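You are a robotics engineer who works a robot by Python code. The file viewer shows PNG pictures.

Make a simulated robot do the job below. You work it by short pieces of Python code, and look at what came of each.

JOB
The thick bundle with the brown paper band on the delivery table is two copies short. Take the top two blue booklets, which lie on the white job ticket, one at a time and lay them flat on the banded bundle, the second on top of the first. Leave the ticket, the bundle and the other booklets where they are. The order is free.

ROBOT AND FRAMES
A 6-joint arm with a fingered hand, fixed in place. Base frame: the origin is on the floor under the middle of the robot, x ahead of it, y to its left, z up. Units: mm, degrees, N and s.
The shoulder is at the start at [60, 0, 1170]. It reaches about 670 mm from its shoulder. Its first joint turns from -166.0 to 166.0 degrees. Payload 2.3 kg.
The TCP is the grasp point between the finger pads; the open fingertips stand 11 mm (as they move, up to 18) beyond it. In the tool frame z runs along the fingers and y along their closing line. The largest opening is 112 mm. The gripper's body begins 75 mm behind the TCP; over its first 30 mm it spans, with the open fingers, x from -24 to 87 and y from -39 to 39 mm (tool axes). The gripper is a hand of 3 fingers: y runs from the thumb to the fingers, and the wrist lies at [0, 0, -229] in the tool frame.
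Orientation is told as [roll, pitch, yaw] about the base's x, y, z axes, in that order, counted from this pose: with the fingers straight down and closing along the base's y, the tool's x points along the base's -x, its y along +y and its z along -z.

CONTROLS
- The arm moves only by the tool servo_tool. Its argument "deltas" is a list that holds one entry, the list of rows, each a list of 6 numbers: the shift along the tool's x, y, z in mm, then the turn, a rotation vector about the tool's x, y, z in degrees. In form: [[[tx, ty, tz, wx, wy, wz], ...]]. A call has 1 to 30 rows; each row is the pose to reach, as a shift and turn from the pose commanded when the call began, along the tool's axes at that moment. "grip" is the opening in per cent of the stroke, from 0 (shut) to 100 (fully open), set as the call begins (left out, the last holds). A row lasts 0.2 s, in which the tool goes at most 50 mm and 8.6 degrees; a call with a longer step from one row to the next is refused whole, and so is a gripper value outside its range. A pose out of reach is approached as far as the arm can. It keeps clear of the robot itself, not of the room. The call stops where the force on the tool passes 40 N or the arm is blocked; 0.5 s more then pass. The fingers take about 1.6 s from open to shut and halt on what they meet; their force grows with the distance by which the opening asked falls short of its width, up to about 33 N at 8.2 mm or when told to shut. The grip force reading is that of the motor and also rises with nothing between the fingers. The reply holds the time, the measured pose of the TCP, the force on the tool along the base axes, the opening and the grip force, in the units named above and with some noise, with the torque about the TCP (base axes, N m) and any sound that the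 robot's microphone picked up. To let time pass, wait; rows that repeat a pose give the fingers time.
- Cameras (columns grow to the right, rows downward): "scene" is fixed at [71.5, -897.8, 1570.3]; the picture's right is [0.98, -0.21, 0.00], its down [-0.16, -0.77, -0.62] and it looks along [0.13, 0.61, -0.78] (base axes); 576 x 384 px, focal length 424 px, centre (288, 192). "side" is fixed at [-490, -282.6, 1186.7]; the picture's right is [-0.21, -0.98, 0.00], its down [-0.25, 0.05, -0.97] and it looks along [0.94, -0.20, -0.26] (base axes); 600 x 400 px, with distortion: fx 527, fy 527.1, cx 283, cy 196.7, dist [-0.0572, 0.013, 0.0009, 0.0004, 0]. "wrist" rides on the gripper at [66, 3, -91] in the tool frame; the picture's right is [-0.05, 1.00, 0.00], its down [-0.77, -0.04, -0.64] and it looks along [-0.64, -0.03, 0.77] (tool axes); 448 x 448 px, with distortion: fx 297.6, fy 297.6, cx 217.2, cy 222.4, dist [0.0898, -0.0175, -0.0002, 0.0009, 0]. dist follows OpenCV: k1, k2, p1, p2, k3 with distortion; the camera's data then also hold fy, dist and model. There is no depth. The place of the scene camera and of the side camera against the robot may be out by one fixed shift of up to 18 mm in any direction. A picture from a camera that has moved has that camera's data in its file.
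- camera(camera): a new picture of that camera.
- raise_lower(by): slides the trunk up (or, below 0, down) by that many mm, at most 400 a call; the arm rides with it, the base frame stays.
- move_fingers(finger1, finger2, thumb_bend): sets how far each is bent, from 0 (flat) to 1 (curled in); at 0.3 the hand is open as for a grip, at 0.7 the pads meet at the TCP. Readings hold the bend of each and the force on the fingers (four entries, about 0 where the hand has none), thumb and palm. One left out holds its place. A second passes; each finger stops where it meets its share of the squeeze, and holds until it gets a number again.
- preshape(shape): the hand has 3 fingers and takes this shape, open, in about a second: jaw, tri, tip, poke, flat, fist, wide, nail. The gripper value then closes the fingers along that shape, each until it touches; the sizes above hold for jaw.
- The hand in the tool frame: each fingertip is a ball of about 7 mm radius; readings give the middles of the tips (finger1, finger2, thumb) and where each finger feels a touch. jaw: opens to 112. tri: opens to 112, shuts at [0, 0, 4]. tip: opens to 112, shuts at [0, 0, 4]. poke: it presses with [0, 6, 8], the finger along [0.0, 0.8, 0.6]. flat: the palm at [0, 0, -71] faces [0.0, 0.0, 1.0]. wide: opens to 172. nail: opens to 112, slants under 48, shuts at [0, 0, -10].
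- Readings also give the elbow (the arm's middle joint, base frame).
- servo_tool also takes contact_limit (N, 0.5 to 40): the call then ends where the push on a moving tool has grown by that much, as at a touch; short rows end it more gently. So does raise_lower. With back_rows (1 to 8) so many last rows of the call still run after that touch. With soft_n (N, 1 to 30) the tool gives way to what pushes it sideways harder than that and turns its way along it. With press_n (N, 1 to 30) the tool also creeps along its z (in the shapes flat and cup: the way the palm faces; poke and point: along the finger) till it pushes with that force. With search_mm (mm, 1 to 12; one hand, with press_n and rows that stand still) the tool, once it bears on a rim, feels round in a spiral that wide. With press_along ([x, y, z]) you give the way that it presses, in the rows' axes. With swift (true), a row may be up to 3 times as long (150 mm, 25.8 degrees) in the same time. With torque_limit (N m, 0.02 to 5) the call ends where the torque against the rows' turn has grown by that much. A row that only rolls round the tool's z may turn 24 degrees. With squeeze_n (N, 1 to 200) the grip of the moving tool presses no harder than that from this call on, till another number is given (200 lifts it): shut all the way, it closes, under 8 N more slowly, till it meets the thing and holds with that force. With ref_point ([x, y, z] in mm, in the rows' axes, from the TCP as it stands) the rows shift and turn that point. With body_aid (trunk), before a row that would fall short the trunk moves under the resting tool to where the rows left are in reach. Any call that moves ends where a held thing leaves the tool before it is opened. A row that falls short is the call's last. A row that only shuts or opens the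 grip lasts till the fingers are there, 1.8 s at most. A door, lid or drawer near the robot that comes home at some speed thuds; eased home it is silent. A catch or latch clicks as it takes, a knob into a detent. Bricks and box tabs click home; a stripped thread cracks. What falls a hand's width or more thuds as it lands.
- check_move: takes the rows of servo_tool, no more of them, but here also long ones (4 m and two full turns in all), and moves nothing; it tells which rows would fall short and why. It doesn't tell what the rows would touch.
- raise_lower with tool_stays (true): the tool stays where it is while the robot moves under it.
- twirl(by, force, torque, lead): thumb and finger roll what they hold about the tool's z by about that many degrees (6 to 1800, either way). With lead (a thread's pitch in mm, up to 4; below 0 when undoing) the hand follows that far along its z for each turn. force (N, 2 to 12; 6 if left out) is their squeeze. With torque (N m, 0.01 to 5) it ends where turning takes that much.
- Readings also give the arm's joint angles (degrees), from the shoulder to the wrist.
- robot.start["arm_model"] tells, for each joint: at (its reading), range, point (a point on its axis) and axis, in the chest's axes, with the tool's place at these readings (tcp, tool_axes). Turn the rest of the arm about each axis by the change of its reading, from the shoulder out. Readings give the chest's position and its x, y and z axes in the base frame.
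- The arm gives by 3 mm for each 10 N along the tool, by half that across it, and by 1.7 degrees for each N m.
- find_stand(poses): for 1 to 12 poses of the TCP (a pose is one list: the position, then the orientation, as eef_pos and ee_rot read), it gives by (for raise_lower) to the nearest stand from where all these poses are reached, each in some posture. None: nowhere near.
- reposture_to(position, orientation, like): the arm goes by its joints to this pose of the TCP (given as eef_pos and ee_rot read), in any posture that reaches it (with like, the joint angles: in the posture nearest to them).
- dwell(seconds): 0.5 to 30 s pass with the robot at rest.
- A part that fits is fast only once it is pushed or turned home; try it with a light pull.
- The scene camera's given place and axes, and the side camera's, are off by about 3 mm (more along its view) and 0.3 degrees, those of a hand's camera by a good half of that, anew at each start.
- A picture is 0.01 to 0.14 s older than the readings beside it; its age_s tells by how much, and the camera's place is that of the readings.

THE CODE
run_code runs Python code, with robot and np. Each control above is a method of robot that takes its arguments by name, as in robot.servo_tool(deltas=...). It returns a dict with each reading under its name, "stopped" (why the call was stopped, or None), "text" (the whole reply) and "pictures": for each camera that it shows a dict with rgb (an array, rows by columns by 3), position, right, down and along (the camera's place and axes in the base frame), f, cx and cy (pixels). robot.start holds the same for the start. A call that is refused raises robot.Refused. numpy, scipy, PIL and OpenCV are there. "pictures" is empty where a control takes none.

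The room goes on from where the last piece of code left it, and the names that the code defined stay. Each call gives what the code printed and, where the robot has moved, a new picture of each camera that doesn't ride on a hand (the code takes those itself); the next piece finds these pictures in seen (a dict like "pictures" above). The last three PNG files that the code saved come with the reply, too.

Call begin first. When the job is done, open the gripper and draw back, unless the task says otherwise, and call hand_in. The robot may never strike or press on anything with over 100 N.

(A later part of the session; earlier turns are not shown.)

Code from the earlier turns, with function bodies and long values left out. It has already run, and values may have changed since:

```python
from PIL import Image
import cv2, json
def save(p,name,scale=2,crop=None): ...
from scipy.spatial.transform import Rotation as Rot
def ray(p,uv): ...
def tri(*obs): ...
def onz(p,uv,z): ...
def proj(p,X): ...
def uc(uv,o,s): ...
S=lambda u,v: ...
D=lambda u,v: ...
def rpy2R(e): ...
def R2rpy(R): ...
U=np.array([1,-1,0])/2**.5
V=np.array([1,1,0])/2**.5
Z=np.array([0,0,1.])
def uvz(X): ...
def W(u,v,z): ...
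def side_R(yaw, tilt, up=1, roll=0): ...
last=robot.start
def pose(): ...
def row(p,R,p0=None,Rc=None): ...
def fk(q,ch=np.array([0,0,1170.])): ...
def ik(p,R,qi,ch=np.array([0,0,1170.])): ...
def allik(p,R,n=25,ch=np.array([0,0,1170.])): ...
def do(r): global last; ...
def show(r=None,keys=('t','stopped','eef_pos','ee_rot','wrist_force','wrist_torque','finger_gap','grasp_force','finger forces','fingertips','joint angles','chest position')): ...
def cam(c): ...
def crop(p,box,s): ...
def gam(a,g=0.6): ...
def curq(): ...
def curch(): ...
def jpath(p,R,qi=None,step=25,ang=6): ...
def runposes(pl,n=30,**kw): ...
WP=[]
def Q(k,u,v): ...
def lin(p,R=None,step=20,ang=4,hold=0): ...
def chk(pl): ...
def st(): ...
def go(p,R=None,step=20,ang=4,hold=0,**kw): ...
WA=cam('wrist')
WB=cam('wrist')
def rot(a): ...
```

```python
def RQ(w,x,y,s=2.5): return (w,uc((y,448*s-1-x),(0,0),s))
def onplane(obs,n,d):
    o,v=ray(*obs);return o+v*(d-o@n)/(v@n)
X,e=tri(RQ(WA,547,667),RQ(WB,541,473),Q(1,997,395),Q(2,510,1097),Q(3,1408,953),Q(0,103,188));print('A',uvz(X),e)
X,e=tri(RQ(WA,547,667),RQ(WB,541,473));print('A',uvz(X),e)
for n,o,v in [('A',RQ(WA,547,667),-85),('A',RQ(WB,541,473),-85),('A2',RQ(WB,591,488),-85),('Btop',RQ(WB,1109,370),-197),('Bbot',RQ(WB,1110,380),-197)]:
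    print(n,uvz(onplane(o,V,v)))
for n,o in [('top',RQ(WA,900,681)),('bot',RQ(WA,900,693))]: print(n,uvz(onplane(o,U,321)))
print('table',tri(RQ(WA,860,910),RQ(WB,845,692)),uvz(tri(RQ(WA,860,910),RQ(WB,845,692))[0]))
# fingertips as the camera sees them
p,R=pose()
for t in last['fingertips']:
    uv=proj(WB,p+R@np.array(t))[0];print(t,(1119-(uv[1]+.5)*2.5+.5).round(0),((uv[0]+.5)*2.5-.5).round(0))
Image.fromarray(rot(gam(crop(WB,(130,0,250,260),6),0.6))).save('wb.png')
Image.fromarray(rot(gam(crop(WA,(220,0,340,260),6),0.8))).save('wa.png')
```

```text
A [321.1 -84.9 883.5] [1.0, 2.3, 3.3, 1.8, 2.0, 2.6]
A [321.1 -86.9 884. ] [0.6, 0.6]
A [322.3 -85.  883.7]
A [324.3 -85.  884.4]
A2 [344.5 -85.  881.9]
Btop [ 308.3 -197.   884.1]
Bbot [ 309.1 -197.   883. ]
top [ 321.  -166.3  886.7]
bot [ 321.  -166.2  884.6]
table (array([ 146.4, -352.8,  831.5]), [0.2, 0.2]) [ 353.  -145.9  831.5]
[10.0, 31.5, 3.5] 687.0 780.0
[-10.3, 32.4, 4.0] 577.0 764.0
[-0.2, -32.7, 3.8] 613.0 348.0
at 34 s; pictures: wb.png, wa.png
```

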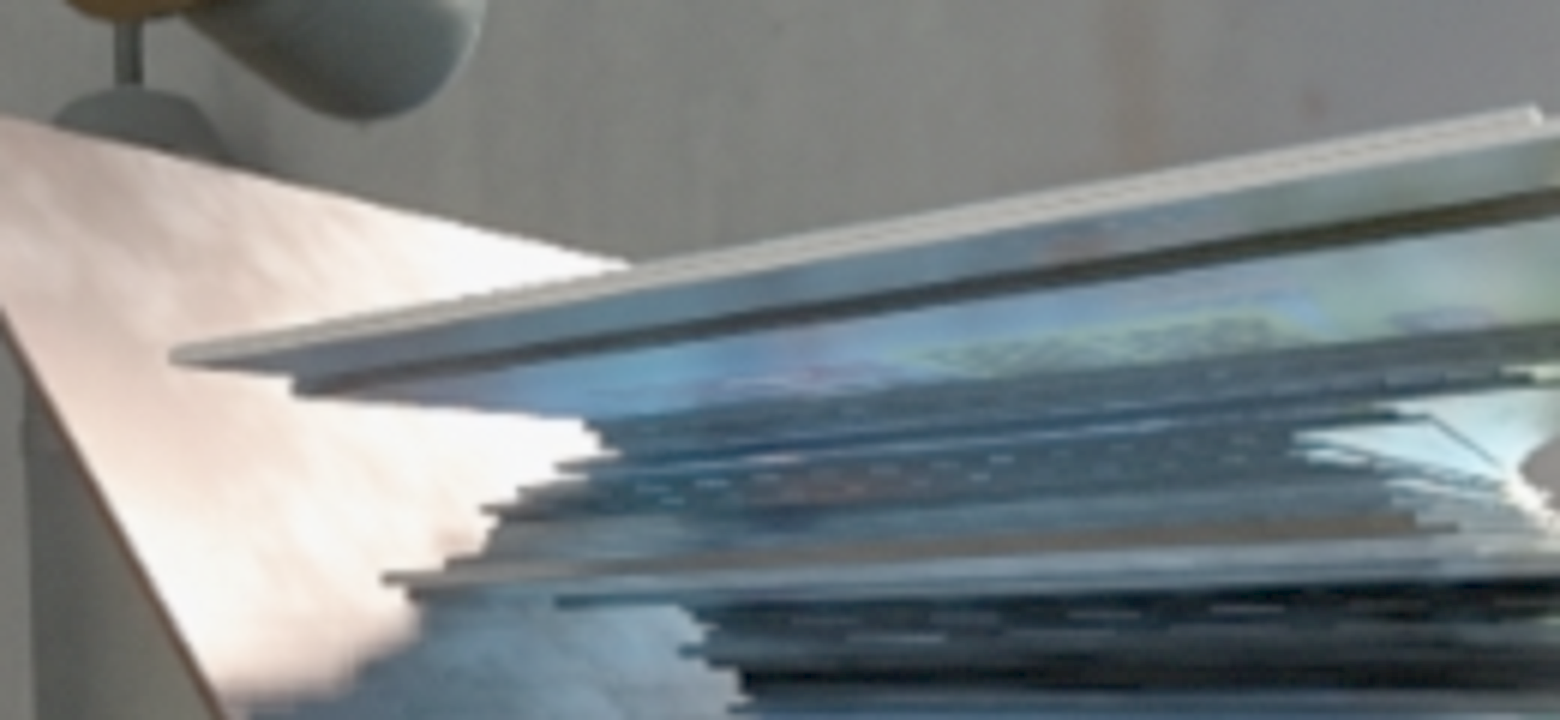

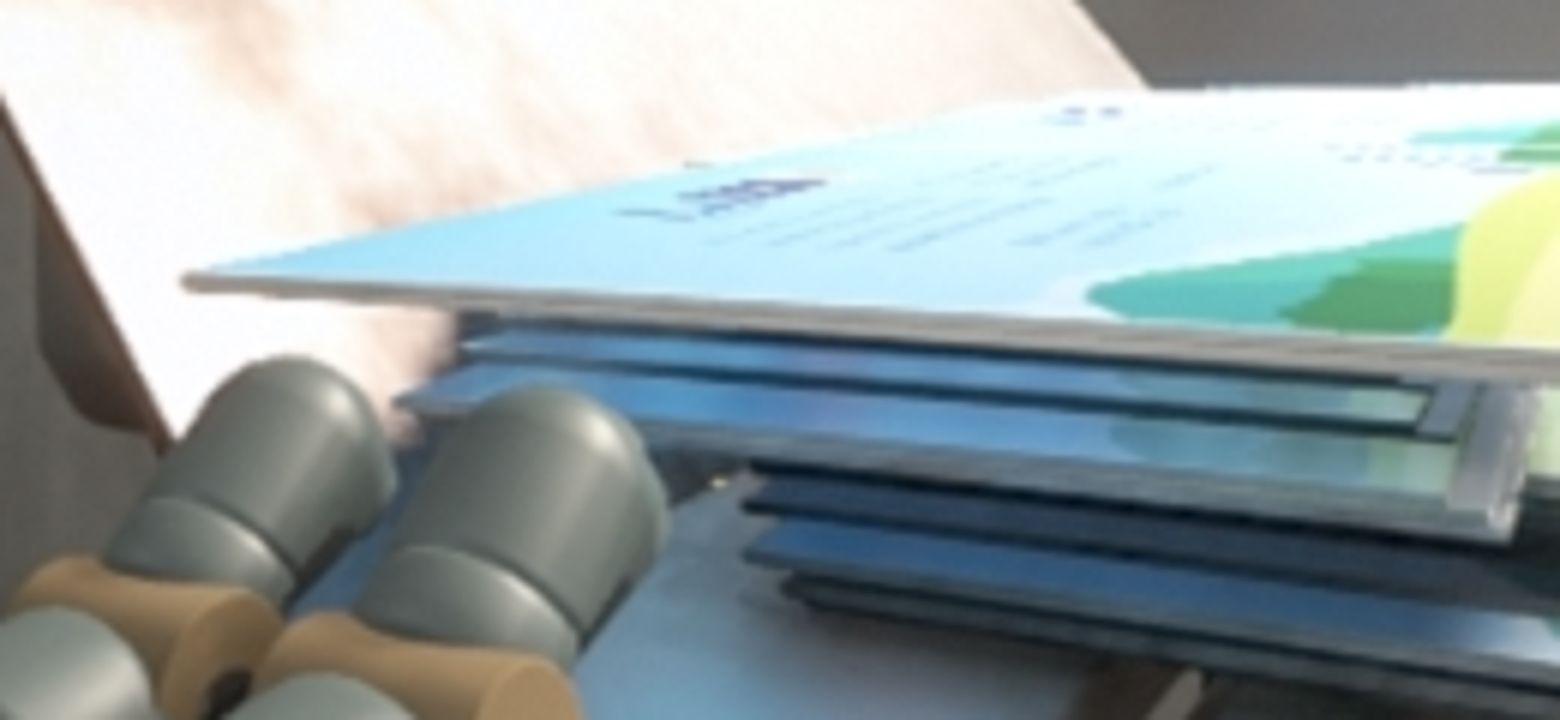

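```python
RG=side_R(-45,0,-1)
def settle(p,R,tol=0.7,n=3,**kw):
    for i in range(n):
        do(robot.dwell(seconds=0.5))
        p0,Rc=pose()
        if np.linalg.norm(p0-p)<tol and np.degrees(Rot.from_matrix(Rc.T@R).magnitude())<0.4: break
        do(robot.servo_tool(deltas=[[row(p,R)]*2],**kw))
    st()
go(W(280,-141,882),RG,grip=20)
go(W(305,-141,882),RG,step=8)
settle(W(305,-141,882),RG)
WC=cam('wrist')
def mark(w,pts,s=2.5,box=(0,0,448,448),g=0.85,cols=None):
    im=gam(crop(w,box,s),g).copy()
    for k,uv in enumerate(proj(w,pts)):
        cv2.circle(im,(int((uv[0]-box[0]+.5)*s),int((uv[1]-box[1]+.5)*s)),3,(255,0,0),-1)
    return im
def tips():
    p,R=pose();return np.array([p+R@np.array(t) for t in last['fingertips']])
print(uvz(tips()))
Image.fromarray(rot(mark(WC,np.vstack([tips(),[W(321,v,882) for v in (-85,-110,-141,-170,-197)]])))).save('wa.png')
```

```text
t 34.6 uvz [ 278.3 -139.9  883.5] yaw -45.4 tilt 0.0 roll -0.1 F [-0.1 -0.5  0.3] T [-0.014 -0.028  0.02 ] gap 23.3 gf 3.3 ff [0.1, 0.0, 0.0, 0.0, 0.1, 0.1] q [132.0, 55.5, 0.0, 139.3, 57.4, 110.7, -50.6] ch 990.9 stop None
t 35.9 uvz [ 305.5 -142.6  883.7] yaw -44.9 tilt 0.0 roll 0.1 F [0.1 0.4 0.7] T [-0.007 -0.007 -0.02 ] gap 22.9 gf 0.0 ff [0.0, 0.0, 0.0, 0.0, 0.1, 0.0] q [123.9, 55.5, 0.0, 137.3, 63.8, 112.7, -49.6] ch 990.9 stop None
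t 38.8 uvz [ 304.9 -141.   882.4] yaw -45.4 tilt 0.0 roll 0.1 F [-0.2  0.5  0.2] T [ 0.028 -0.     0.02 ] gap 22.9 gf 0.1 ff [0.0, 0.1, 0.0, 0.0, 0.0, 0.1] q [124.1, 56.2, 0.0, 138.0, 63.8, 113.3, -51.3] ch 990.9 stop None
[[ 309.4 -151.   864.1]
 [ 309.2 -131.3  865.5]
 [ 307.1 -141.4  901.4]]
at 39 s; pictures: scene, side, wa.png
```

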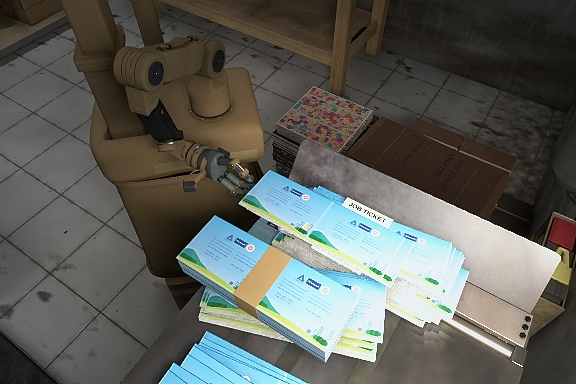

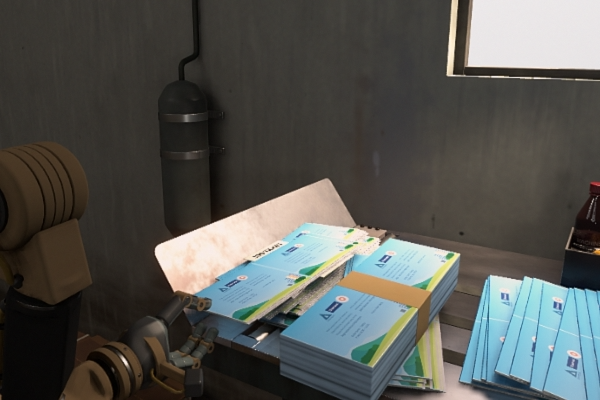

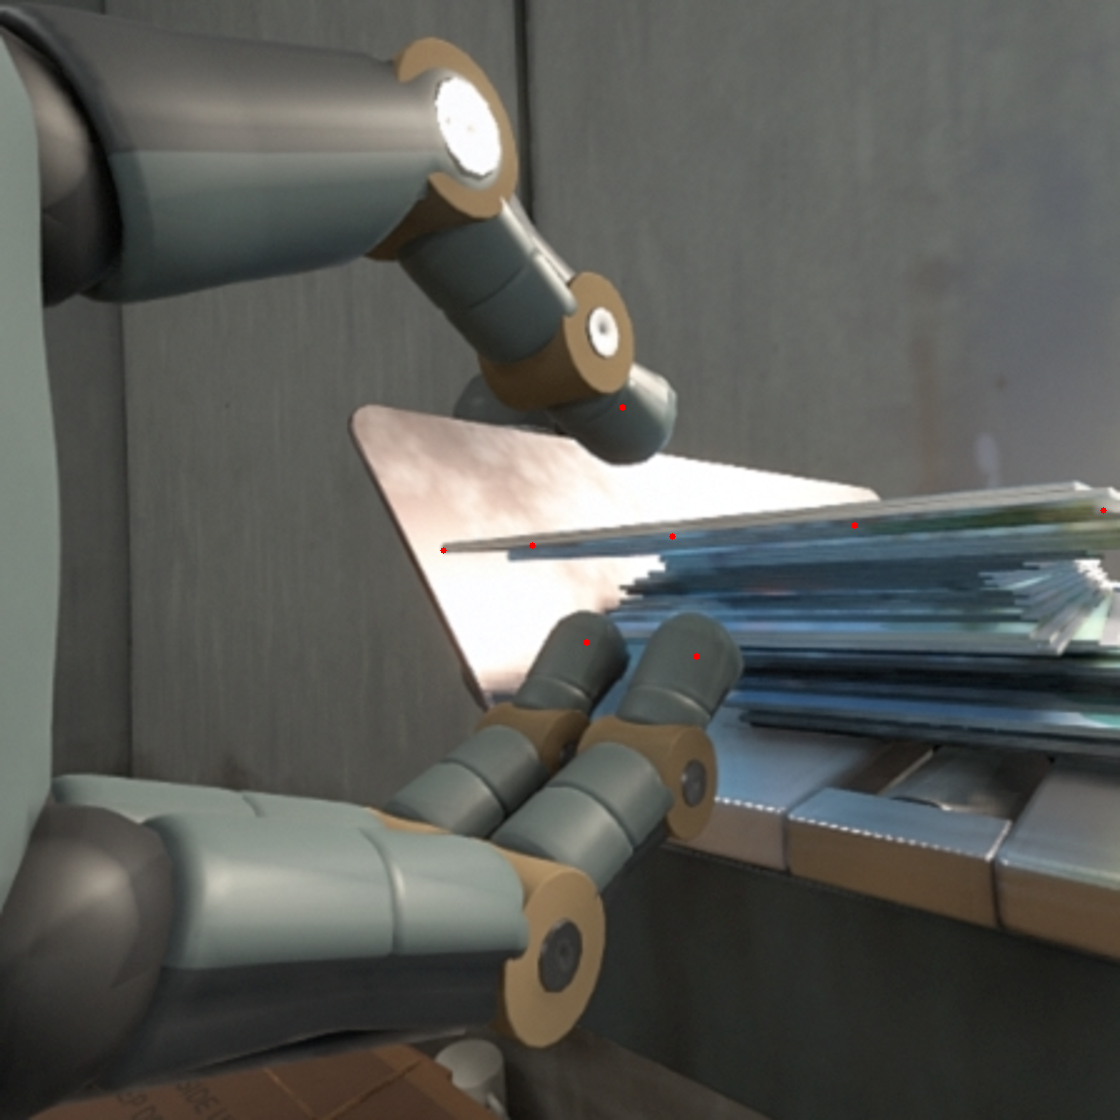

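```python
print('A',uvz(onplane(RQ(WC,444,547),V,-85)),'A2',uvz(onplane(RQ(WC,509,556),V,-85)),'B',uvz(onplane(RQ(WC,1078,487),V,-197)),uvz(onplane(RQ(WC,1078,487),U,322)))
X,e=tri(RQ(WA,547,667),RQ(WB,541,473),RQ(WC,444,547));print(uvz(X),e)
X,e=tri(RQ(WB,591,488),RQ(WC,509,556));print(uvz(X),e)
RG=side_R(-45,0,-1,roll=-1.4)
print('tool x',uvz(RG[:,0]*100))
if RG[2,0]<0: RG=side_R(-45,0,-1,roll=1.4)
print('tool x',uvz(RG[:,0]*100))
go(W(329,-141,883.5),RG,step=5,contact_limit=3)
settle(W(329.5,-141,883.5),RG)
WD=cam('wrist')
print(uvz(tips()))
Image.fromarray(rot(mark(WD,np.vstack([tips(),[W(u,v,883.5-(v+141)*0.024) for u in (322,342) for v in (-85,-141,-197)]])))).save('wa.png')
save(cam('scene'),'s.png',8,(205,150,345,250))
save(cam('side'),'d.png',8,(150,260,290,370))
```

```text
A [321.1 -85.  882.7] A2 [341.2 -85.  880.5] B [ 297.4 -197.   883.3] [ 322.  -194.8  884.9]
[319.8 -87.7 883.5] [0.7, 1.0, 1.1]
[329.4 -96.3 880.1] [0.2, 0.2]
tool x [   0.  -100.     2.4]
tool x [   0.  -100.     2.4]
t 40.2 uvz [ 328.9 -140.9  883.3] yaw -44.7 tilt 0.1 roll 1.4 F [-0.8 -0.4 -0.2] T [ 0.028 -0.    -0.04 ] gap 22.9 gf 0.0 ff [0.0, 0.0, 0.0, 0.0, 0.1, 0.0] q [117.2, 55.4, 0.0, 136.3, 69.6, 114.2, -50.2] ch 990.9 stop None
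t 43.6 uvz [ 329.3 -141.2  885.1] yaw -44.9 tilt -0.2 roll 1.4 F [-0.6  0.4  0.2] T [ 0.021 -0.021  0.01 ] gap 22.9 gf 0.1 ff [0.0, 0.0, 0.0, 0.0, 0.1, 0.0] q [117.1, 55.3, 0.0, 136.1, 69.6, 114.5, -50.2] ch 990.9 stop None
[[ 334.  -151.5  867.1]
 [ 333.5 -131.8  868. ]
 [ 331.4 -141.1  904.1]]
at 44 s; pictures: scene, side, wa.png, s.png, d.png
```

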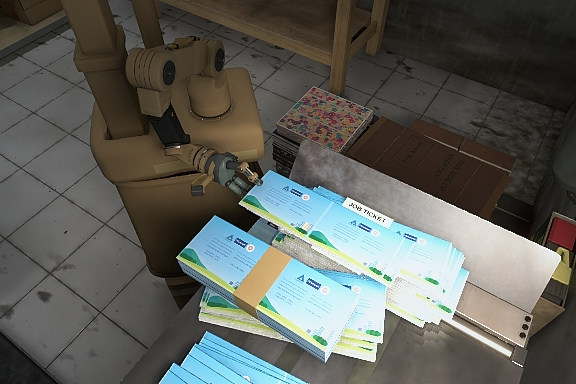

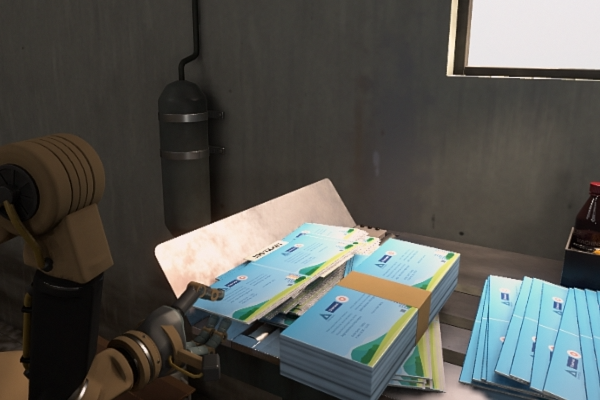

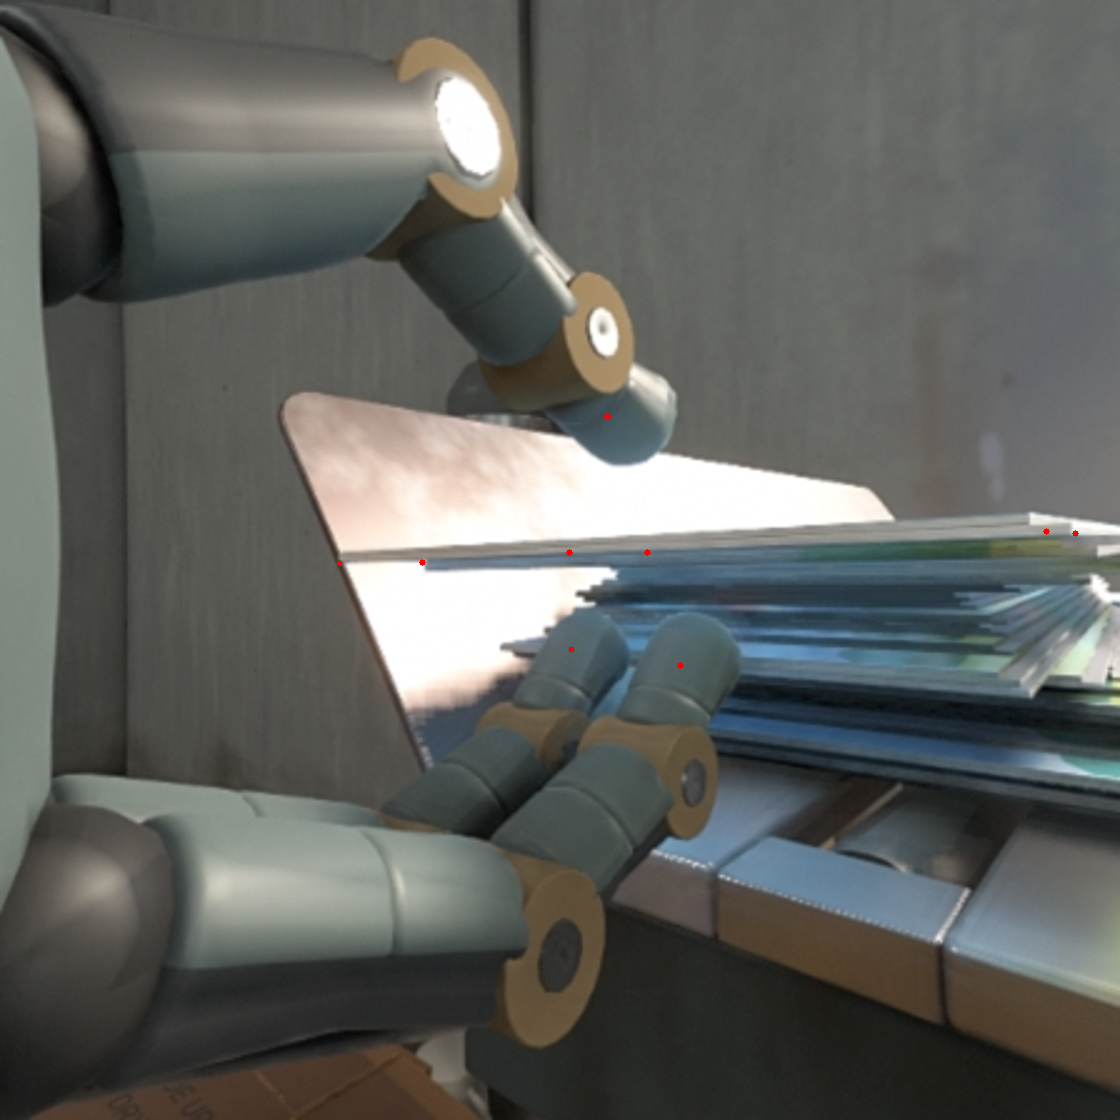

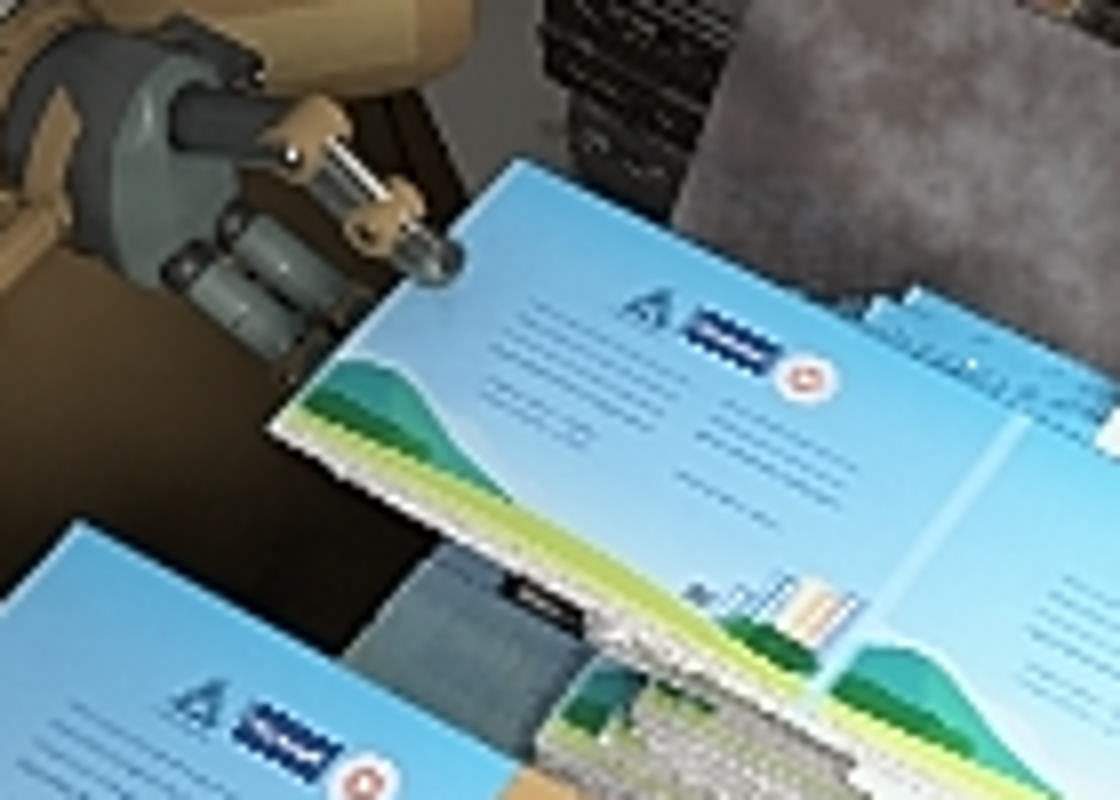

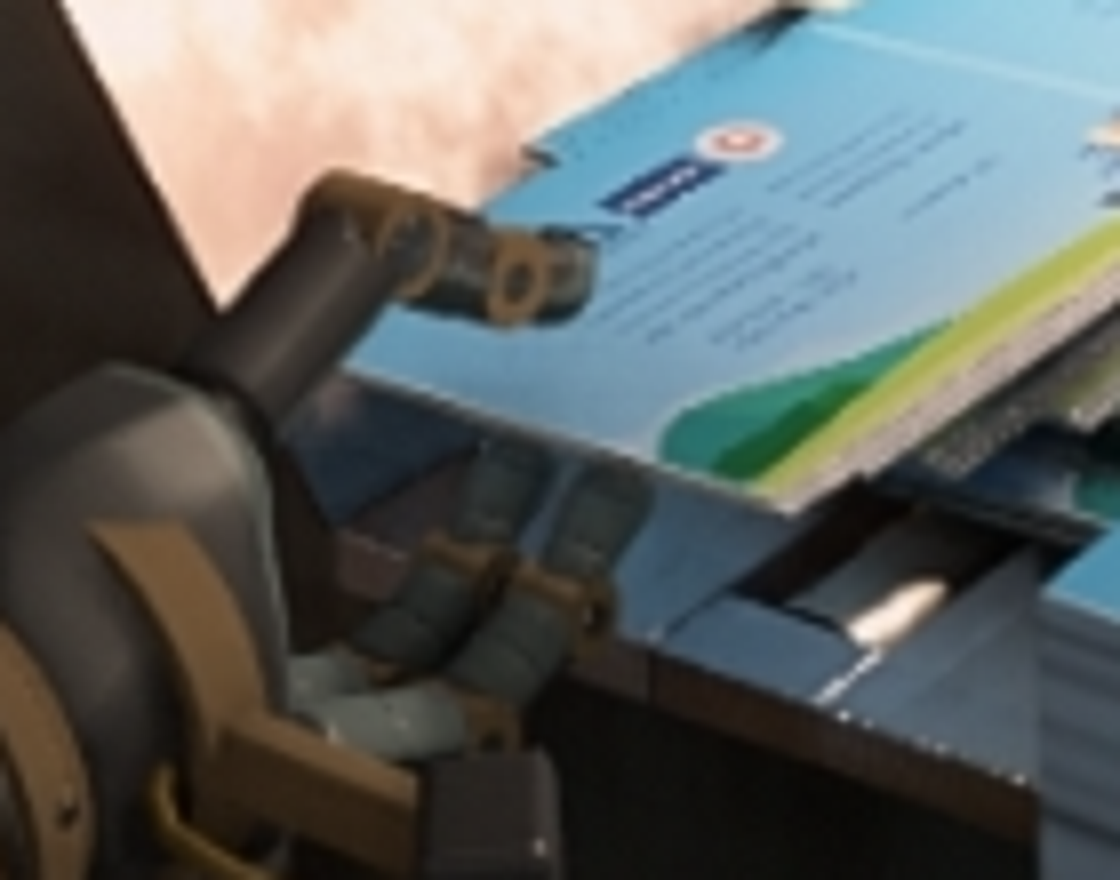

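```python
def avgpose(n=5):
    P_=[];R_=[]
    for i in range(n):
        do(robot.dwell(seconds=0.5));p,R=pose();P_.append(p);R_.append(R)
    return np.mean(P_,0),Rot.from_matrix(R_).mean().as_matrix(),np.std(P_,0)
pc,Rc_,sd=avgpose(6);print(uvz(pc),sd)
do(robot.dwell(seconds=2));F0=np.array(last['mean force']);print(F0)
do(robot.servo_tool(deltas=[[[0]*6]],grip=10));st()
do(robot.servo_tool(deltas=[[[0]*6]*3],grip=0));st()
do(robot.dwell(seconds=1));print(last['text'])
def look(sbox=(165,130,475,384),dbox=(140,190,480,400),wg=0.85):
    global WL,SL,DL
    WL=cam('wrist');SL=cam('scene');DL=cam('side')
    Image.fromarray(rot(gam(crop(WL,(0,0,448,448),2.5),wg))).save('wa.png')
    save(SL,'s.png',4,sbox);save(DL,'d.png',4,dbox)
look()
```

```text
[ 329.4 -141.1  885. ] [2.84217094e-14 0.00000000e+00 0.00000000e+00]
[ 0.   -0.08  0.24]
t 49.6 uvz [ 329.4 -141.1  885. ] yaw -44.9 tilt -0.2 roll 1.4 F [-0.2 -0.1 -0.2] T [-0.021  0.021 -0.01 ] gap 11.2 gf 0.1 ff [0.0, 0.0, 0.0, 0.0, 0.1, 0.1] q [117.1, 55.3, 0.0, 136.1, 69.6, 114.6, -50.3] ch 990.9 stop None
t 51.0 uvz [ 329.4 -141.1  884.9] yaw -44.9 tilt -0.2 roll 1.4 F [ 0.1  0.2 -0. ] T [0.028 0.071 0.   ] gap 0.1 gf 33.2 ff [16.0, 15.6, 0.0, 0.0, 31.3, 0.0] q [117.1, 55.3, 0.0, 136.1, 69.7, 114.4, -50.2] ch 990.9 stop None
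t: 52.0
eef_pos: [133.2, -332.7, 884.9]
ee_rot: [-90.1, 1.4, 45.1]
wrist_force: [0.2, 0.3, 0.4]
mean force: [0.01, 0.02, -0.3]
wrist_torque: [0.02, 0.01, 0.02]
finger_gap: 0.1
grasp_force: 32.8
shape: jaw
bend: [0.71, 0.71, 0.72]
finger forces: [15.9, 15.6, 0.0, 0.0, 31.1, 0.0]
fingertips: [[10.3, 4.5, 4.3], [-9.7, 4.8, 4.2], [-0.5, -4.5, 1.8]]
touch: [[8.9, 1.8, 4.0], [-10.2, 1.7, 4.1], [-0.2, -0.3, 3.4]]
joint angles: [117.1, 55.3, 0.0, 136.1, 69.7, 114.4, -50.2]
elbow: [-31.0, -182.0, 1097.7]
trunk travel left (down, up): [-345.0, 245.0]
chest position: [-1.0, -0.8, 990.9]
chest axes: [[1.0, 0.0, 0.0015], [0.0, 1.0, -0.0002], [-0.0015, 0.0002, 1.0]]
at 52 s; pictures: scene, side, wa.png, s.png, d.png
```

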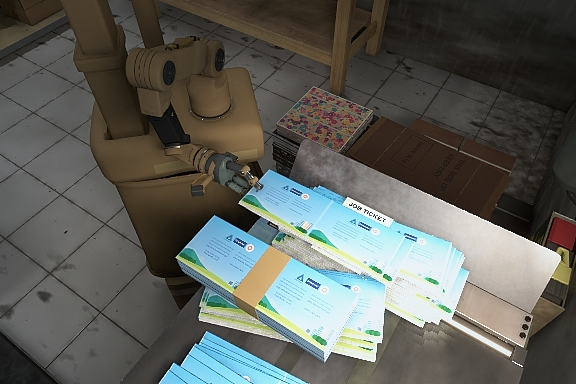

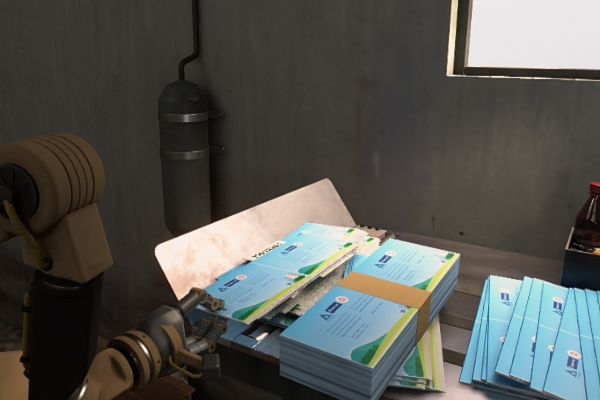

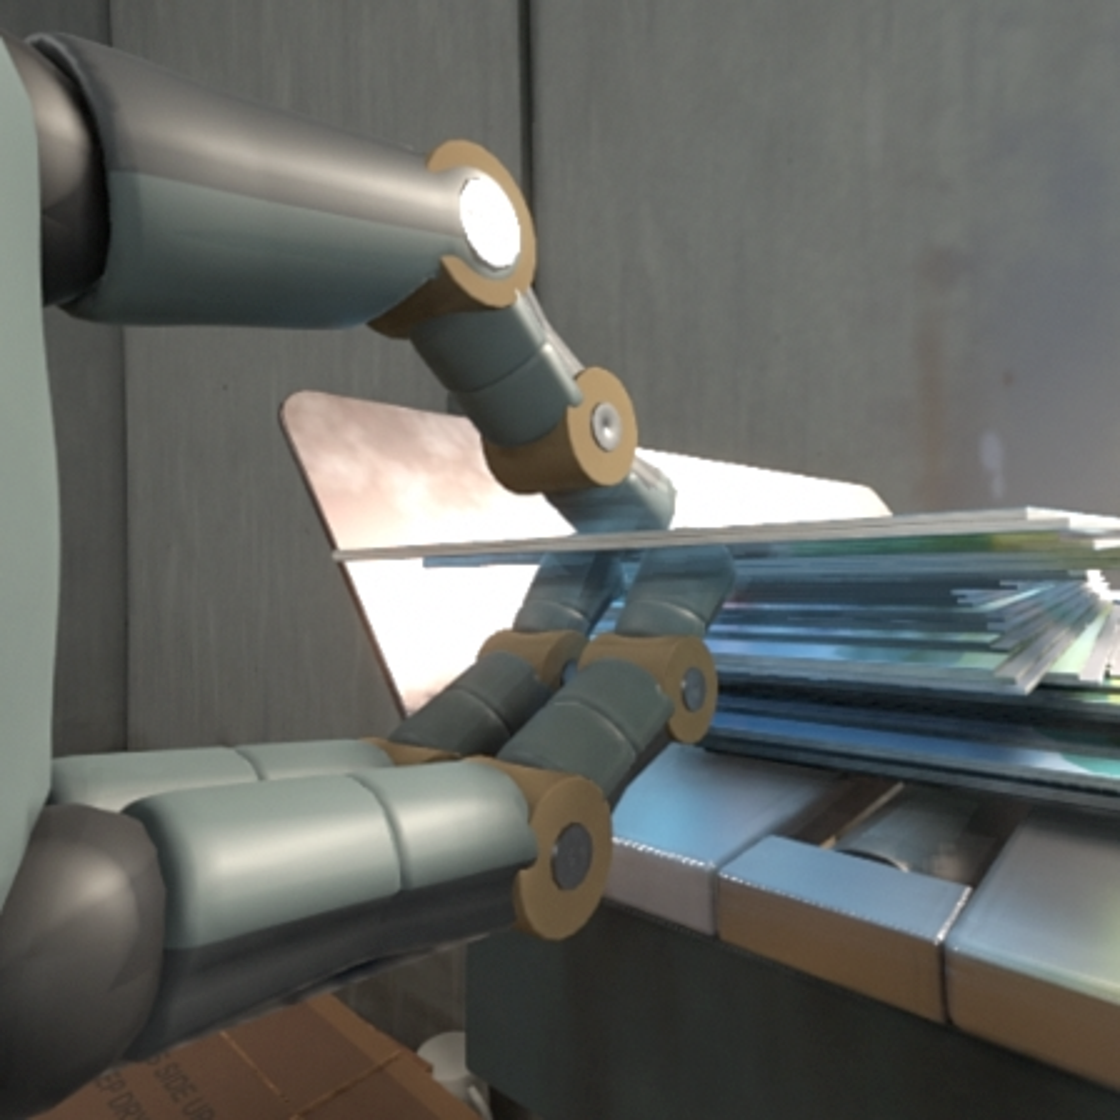

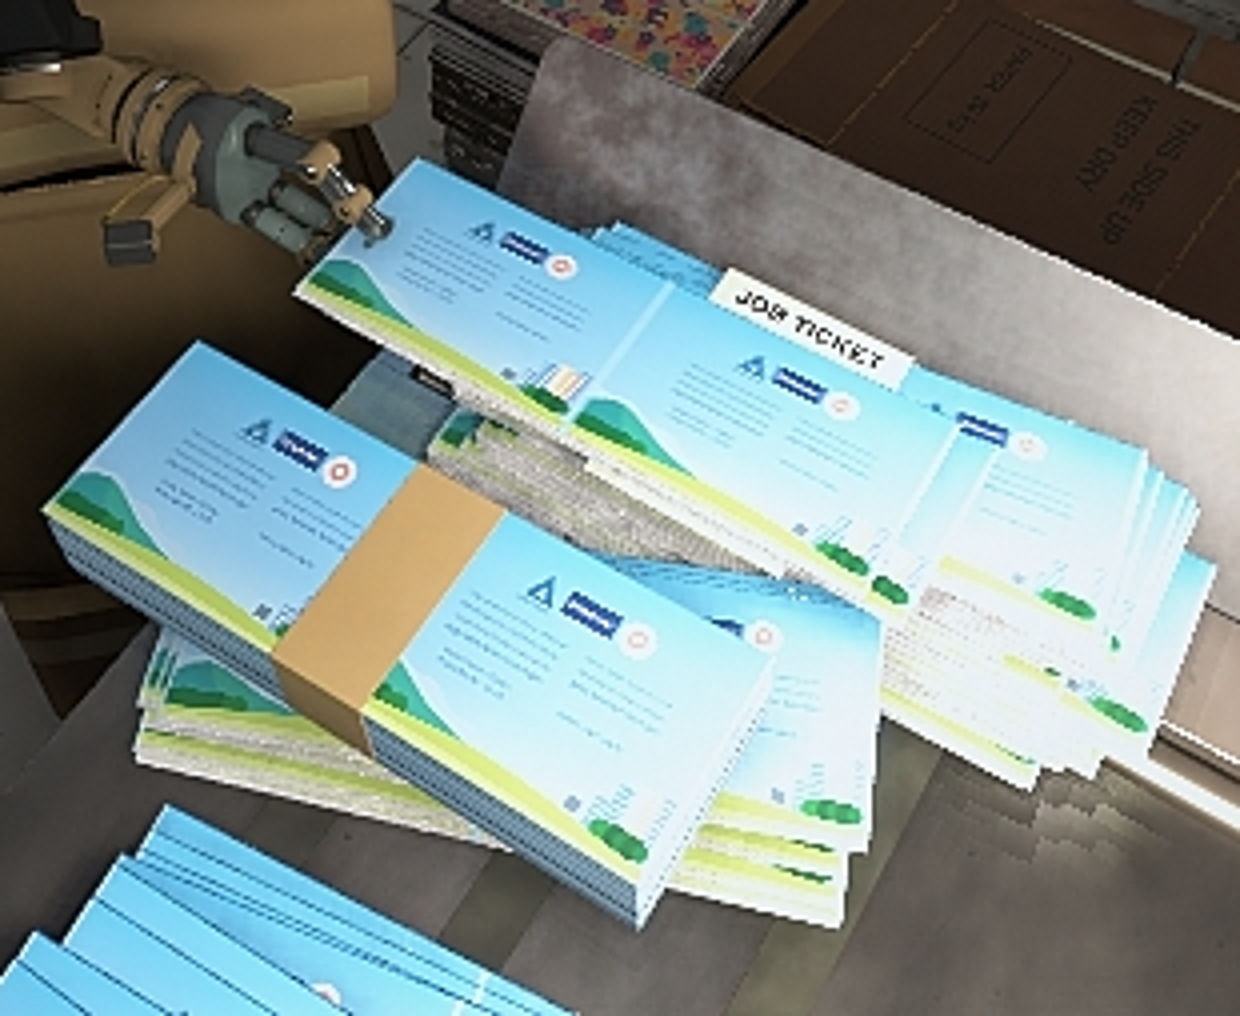

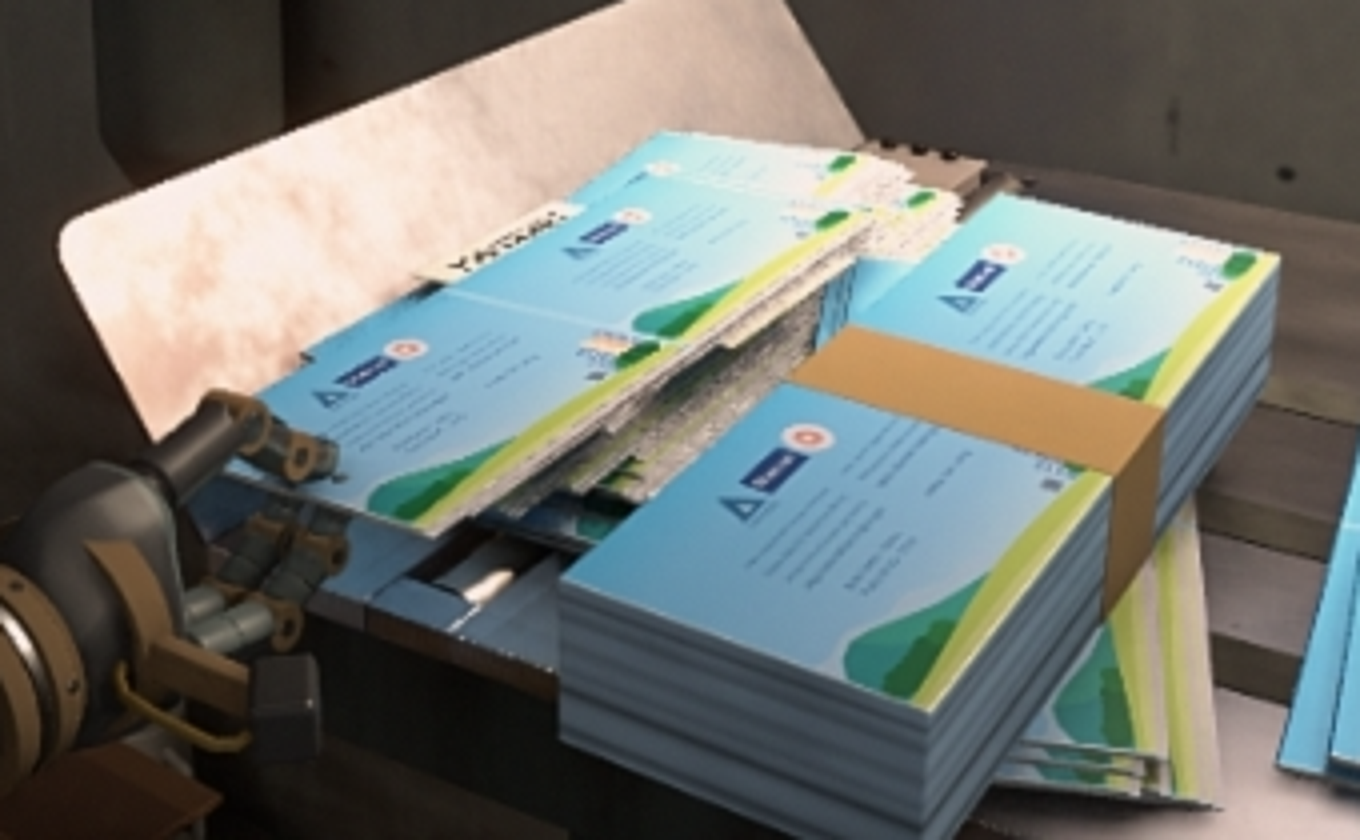

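```python
p,R=pose()
go(p+15*Z,R,step=2.5,hold=2)
do(robot.dwell(seconds=1));print(last['text'])
look()
```

```text
t 53.7 uvz [ 329.1 -141.7  899.4] yaw -44.9 tilt -0.1 roll 1.4 F [-0.2 -0.2 -0.3] T [-0.014  0.071  0.01 ] gap 0.1 gf 33.7 ff [16.1, 15.6, 0.0, 0.1, 31.1, 0.0] q [117.2, 50.9, 0.0, 138.4, 70.2, 113.5, -47.7] ch 990.9 stop None
t: 54.7
eef_pos: [132.5, -332.9, 899.4]
ee_rot: [-90.1, 1.4, 45.1]
wrist_force: [0.4, 0.0, -1.2]
mean force: [-0.22, 0.09, -0.32]
wrist_torque: [0.03, 0.01, 0.01]
finger_gap: 0.1
grasp_force: 32.7
shape: jaw
bend: [0.71, 0.71, 0.72]
finger forces: [16.0, 15.6, 0.0, 0.1, 31.1, 0.1]
fingertips: [[10.3, 4.5, 4.3], [-9.7, 4.8, 4.2], [-0.5, -4.5, 1.8]]
touch: [[10.2, 2.0, 3.9], [-10.2, 2.6, 3.4], [-0.7, -1.2, 2.6]]
joint angles: [117.2, 50.9, 0.0, 138.4, 70.1, 113.5, -47.7]
elbow: [-28.0, -174.8, 1113.7]
trunk travel left (down, up): [-345.0, 245.0]
chest position: [-1.0, -0.8, 990.9]
chest axes: [[1.0, 0.0, 0.0015], [0.0, 1.0, -0.0002], [-0.0015, 0.0002, 1.0]]
at 55 s; pictures: scene, side, wa.png, s.png, d.png
```

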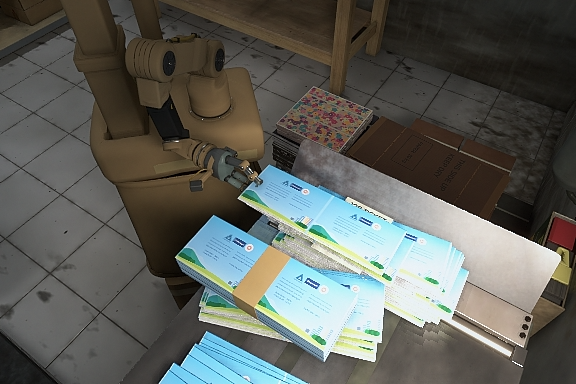

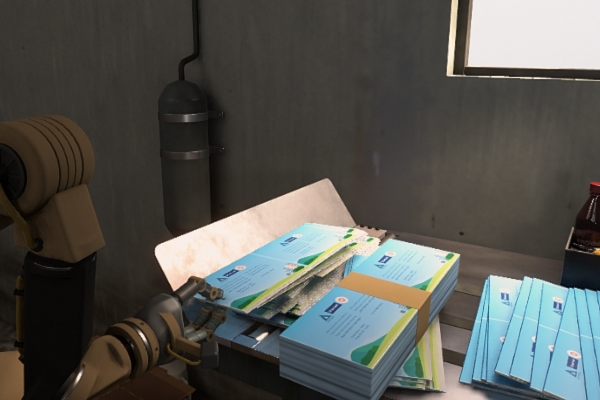

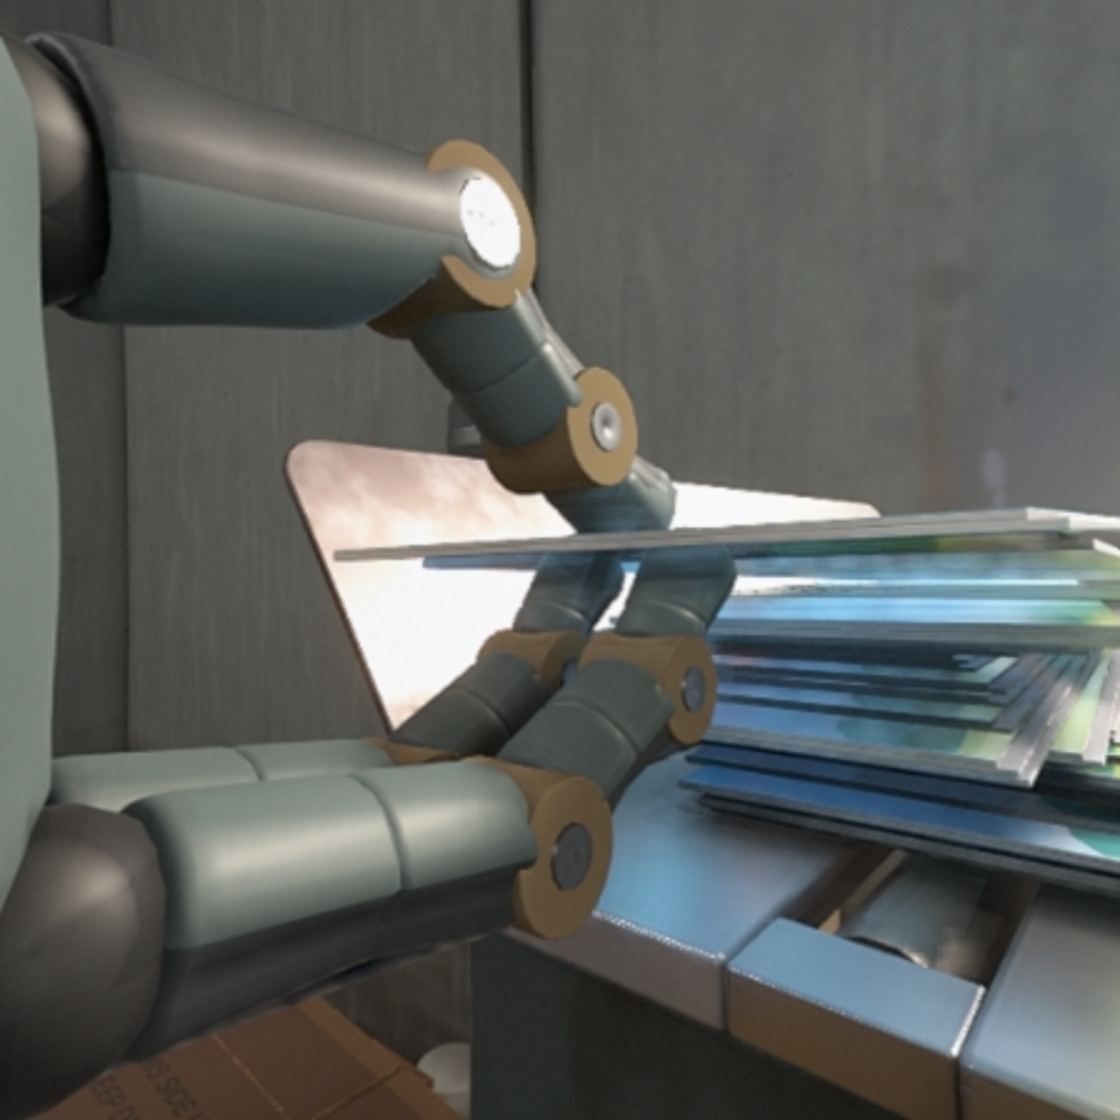

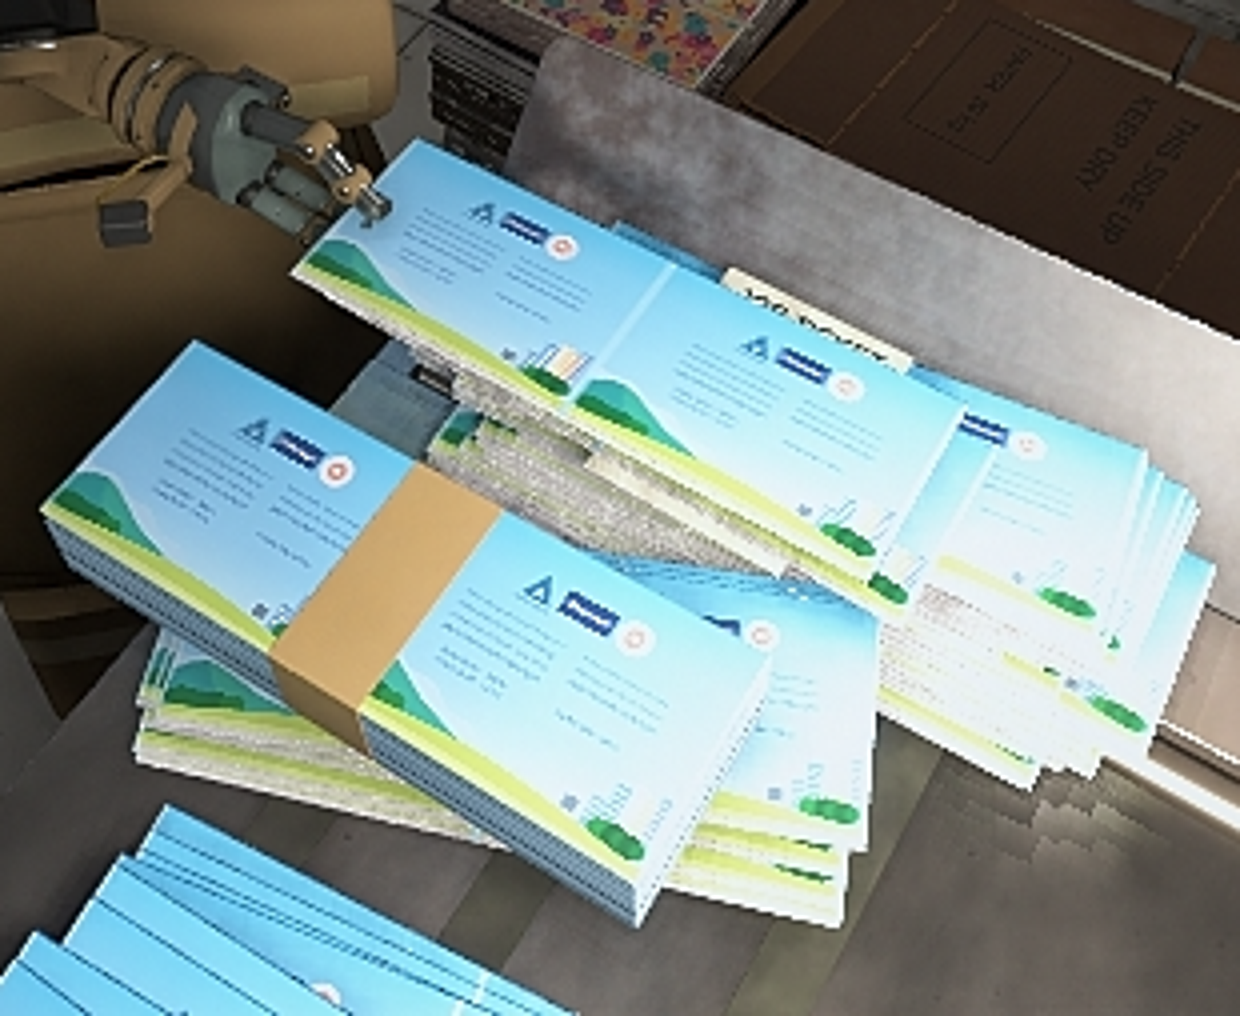

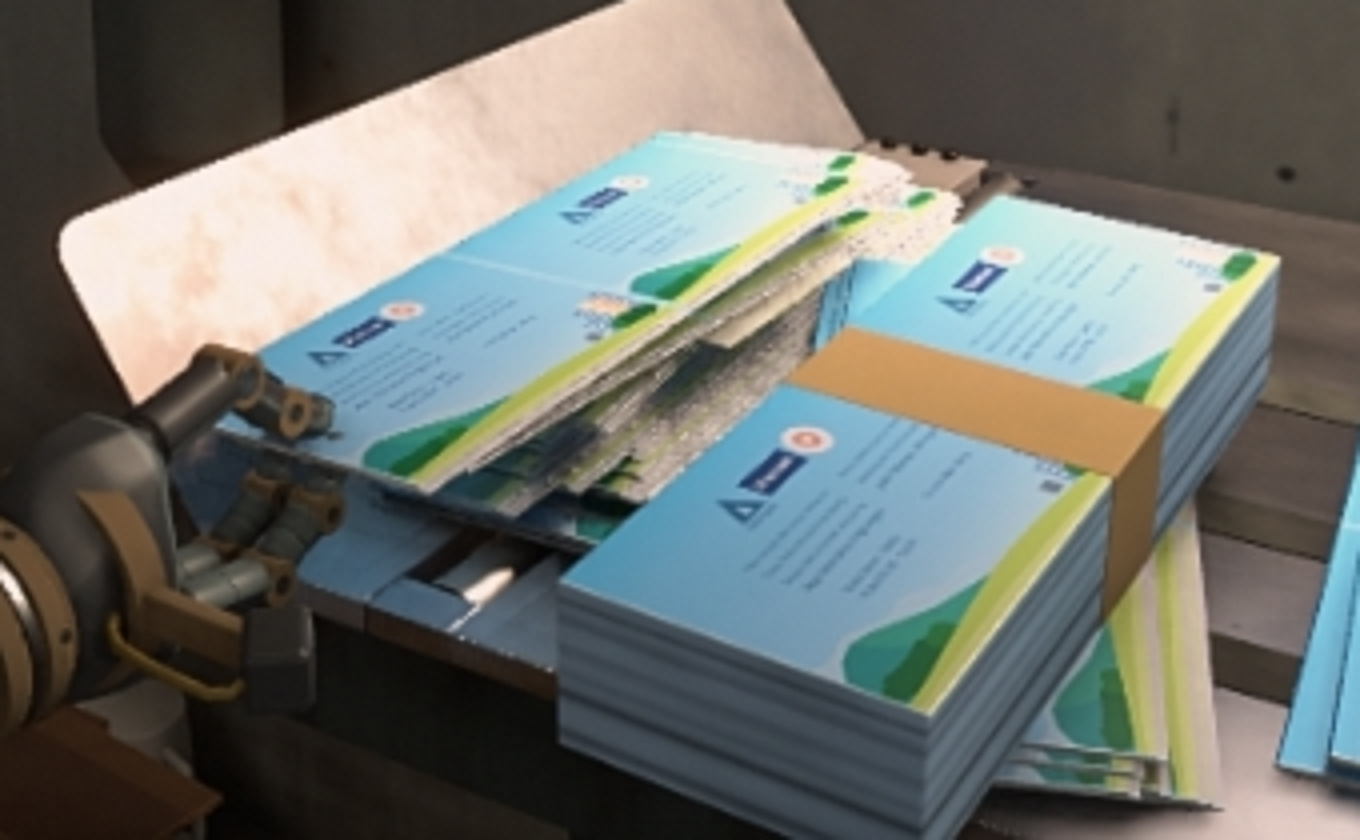

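```python
p,R=pose()
go(p-15.3*Z,R,step=2.5,hold=2)
WE=cam('wrist')
p,R=pose()
go(p-12*U,R,step=2,hold=2)
do(robot.dwell(seconds=1));print(last['text'])
look()
print('A2 before',uvz(onplane(RQ(WD,427,566),V,-85)))
```

```text
t 56.6 uvz [ 329.2 -142.1  885.6] yaw -44.9 tilt -0.2 roll 1.4 F [ 0.4 -0.2 -0.2] T [0.007 0.035 0.   ] gap 0.1 gf 33.1 ff [15.8, 15.3, 0.0, 0.1, 30.7, 0.1] q [117.1, 55.2, 0.0, 136.2, 69.7, 114.4, -50.1] ch 990.9 stop None
t 58.5 uvz [ 316.8 -140.6  884.1] yaw -44.9 tilt -0.1 roll 1.4 F [ 0.1  0.2 -0.2] T [-0.028  0.071  0.   ] gap 0.1 gf 33.4 ff [16.3, 15.1, 0.1, 0.0, 30.9, 0.0] q [120.6, 55.4, 0.0, 137.2, 66.5, 113.9, -51.4] ch 990.9 stop None
t: 59.5
eef_pos: [124.6, -323.4, 884.1]
ee_rot: [-90.1, 1.4, 45.1]
wrist_force: [0.8, 0.4, 0.4]
mean force: [-0.07, -0.1, -0.25]
wrist_torque: [0.07, 0.03, 0.0]
finger_gap: 0.1
grasp_force: 32.7
shape: jaw
bend: [0.71, 0.71, 0.71]
finger forces: [16.1, 15.1, 0.0, 0.0, 30.9, 0.0]
fingertips: [[10.3, 4.5, 4.3], [-9.7, 4.8, 4.2], [-0.7, -5.0, 3.0]]
touch: [[10.0, 1.8, 4.3], [-9.9, 2.0, 3.3], [-0.2, -1.1, 3.1]]
joint angles: [120.6, 55.4, 0.0, 137.2, 66.5, 113.9, -51.4]
elbow: [-45.6, -180.2, 1094.3]
trunk travel left (down, up): [-345.0, 245.0]
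chest position: [-1.0, -0.8, 990.9]
chest axes: [[1.0, 0.0, 0.0015], [0.0, 1.0, -0.0002], [-0.0015, 0.0002, 1.0]]
A2 before [343.2 -85.  881.2]
at 60 s; pictures: scene, side, wa.png, s.png, d.png
```

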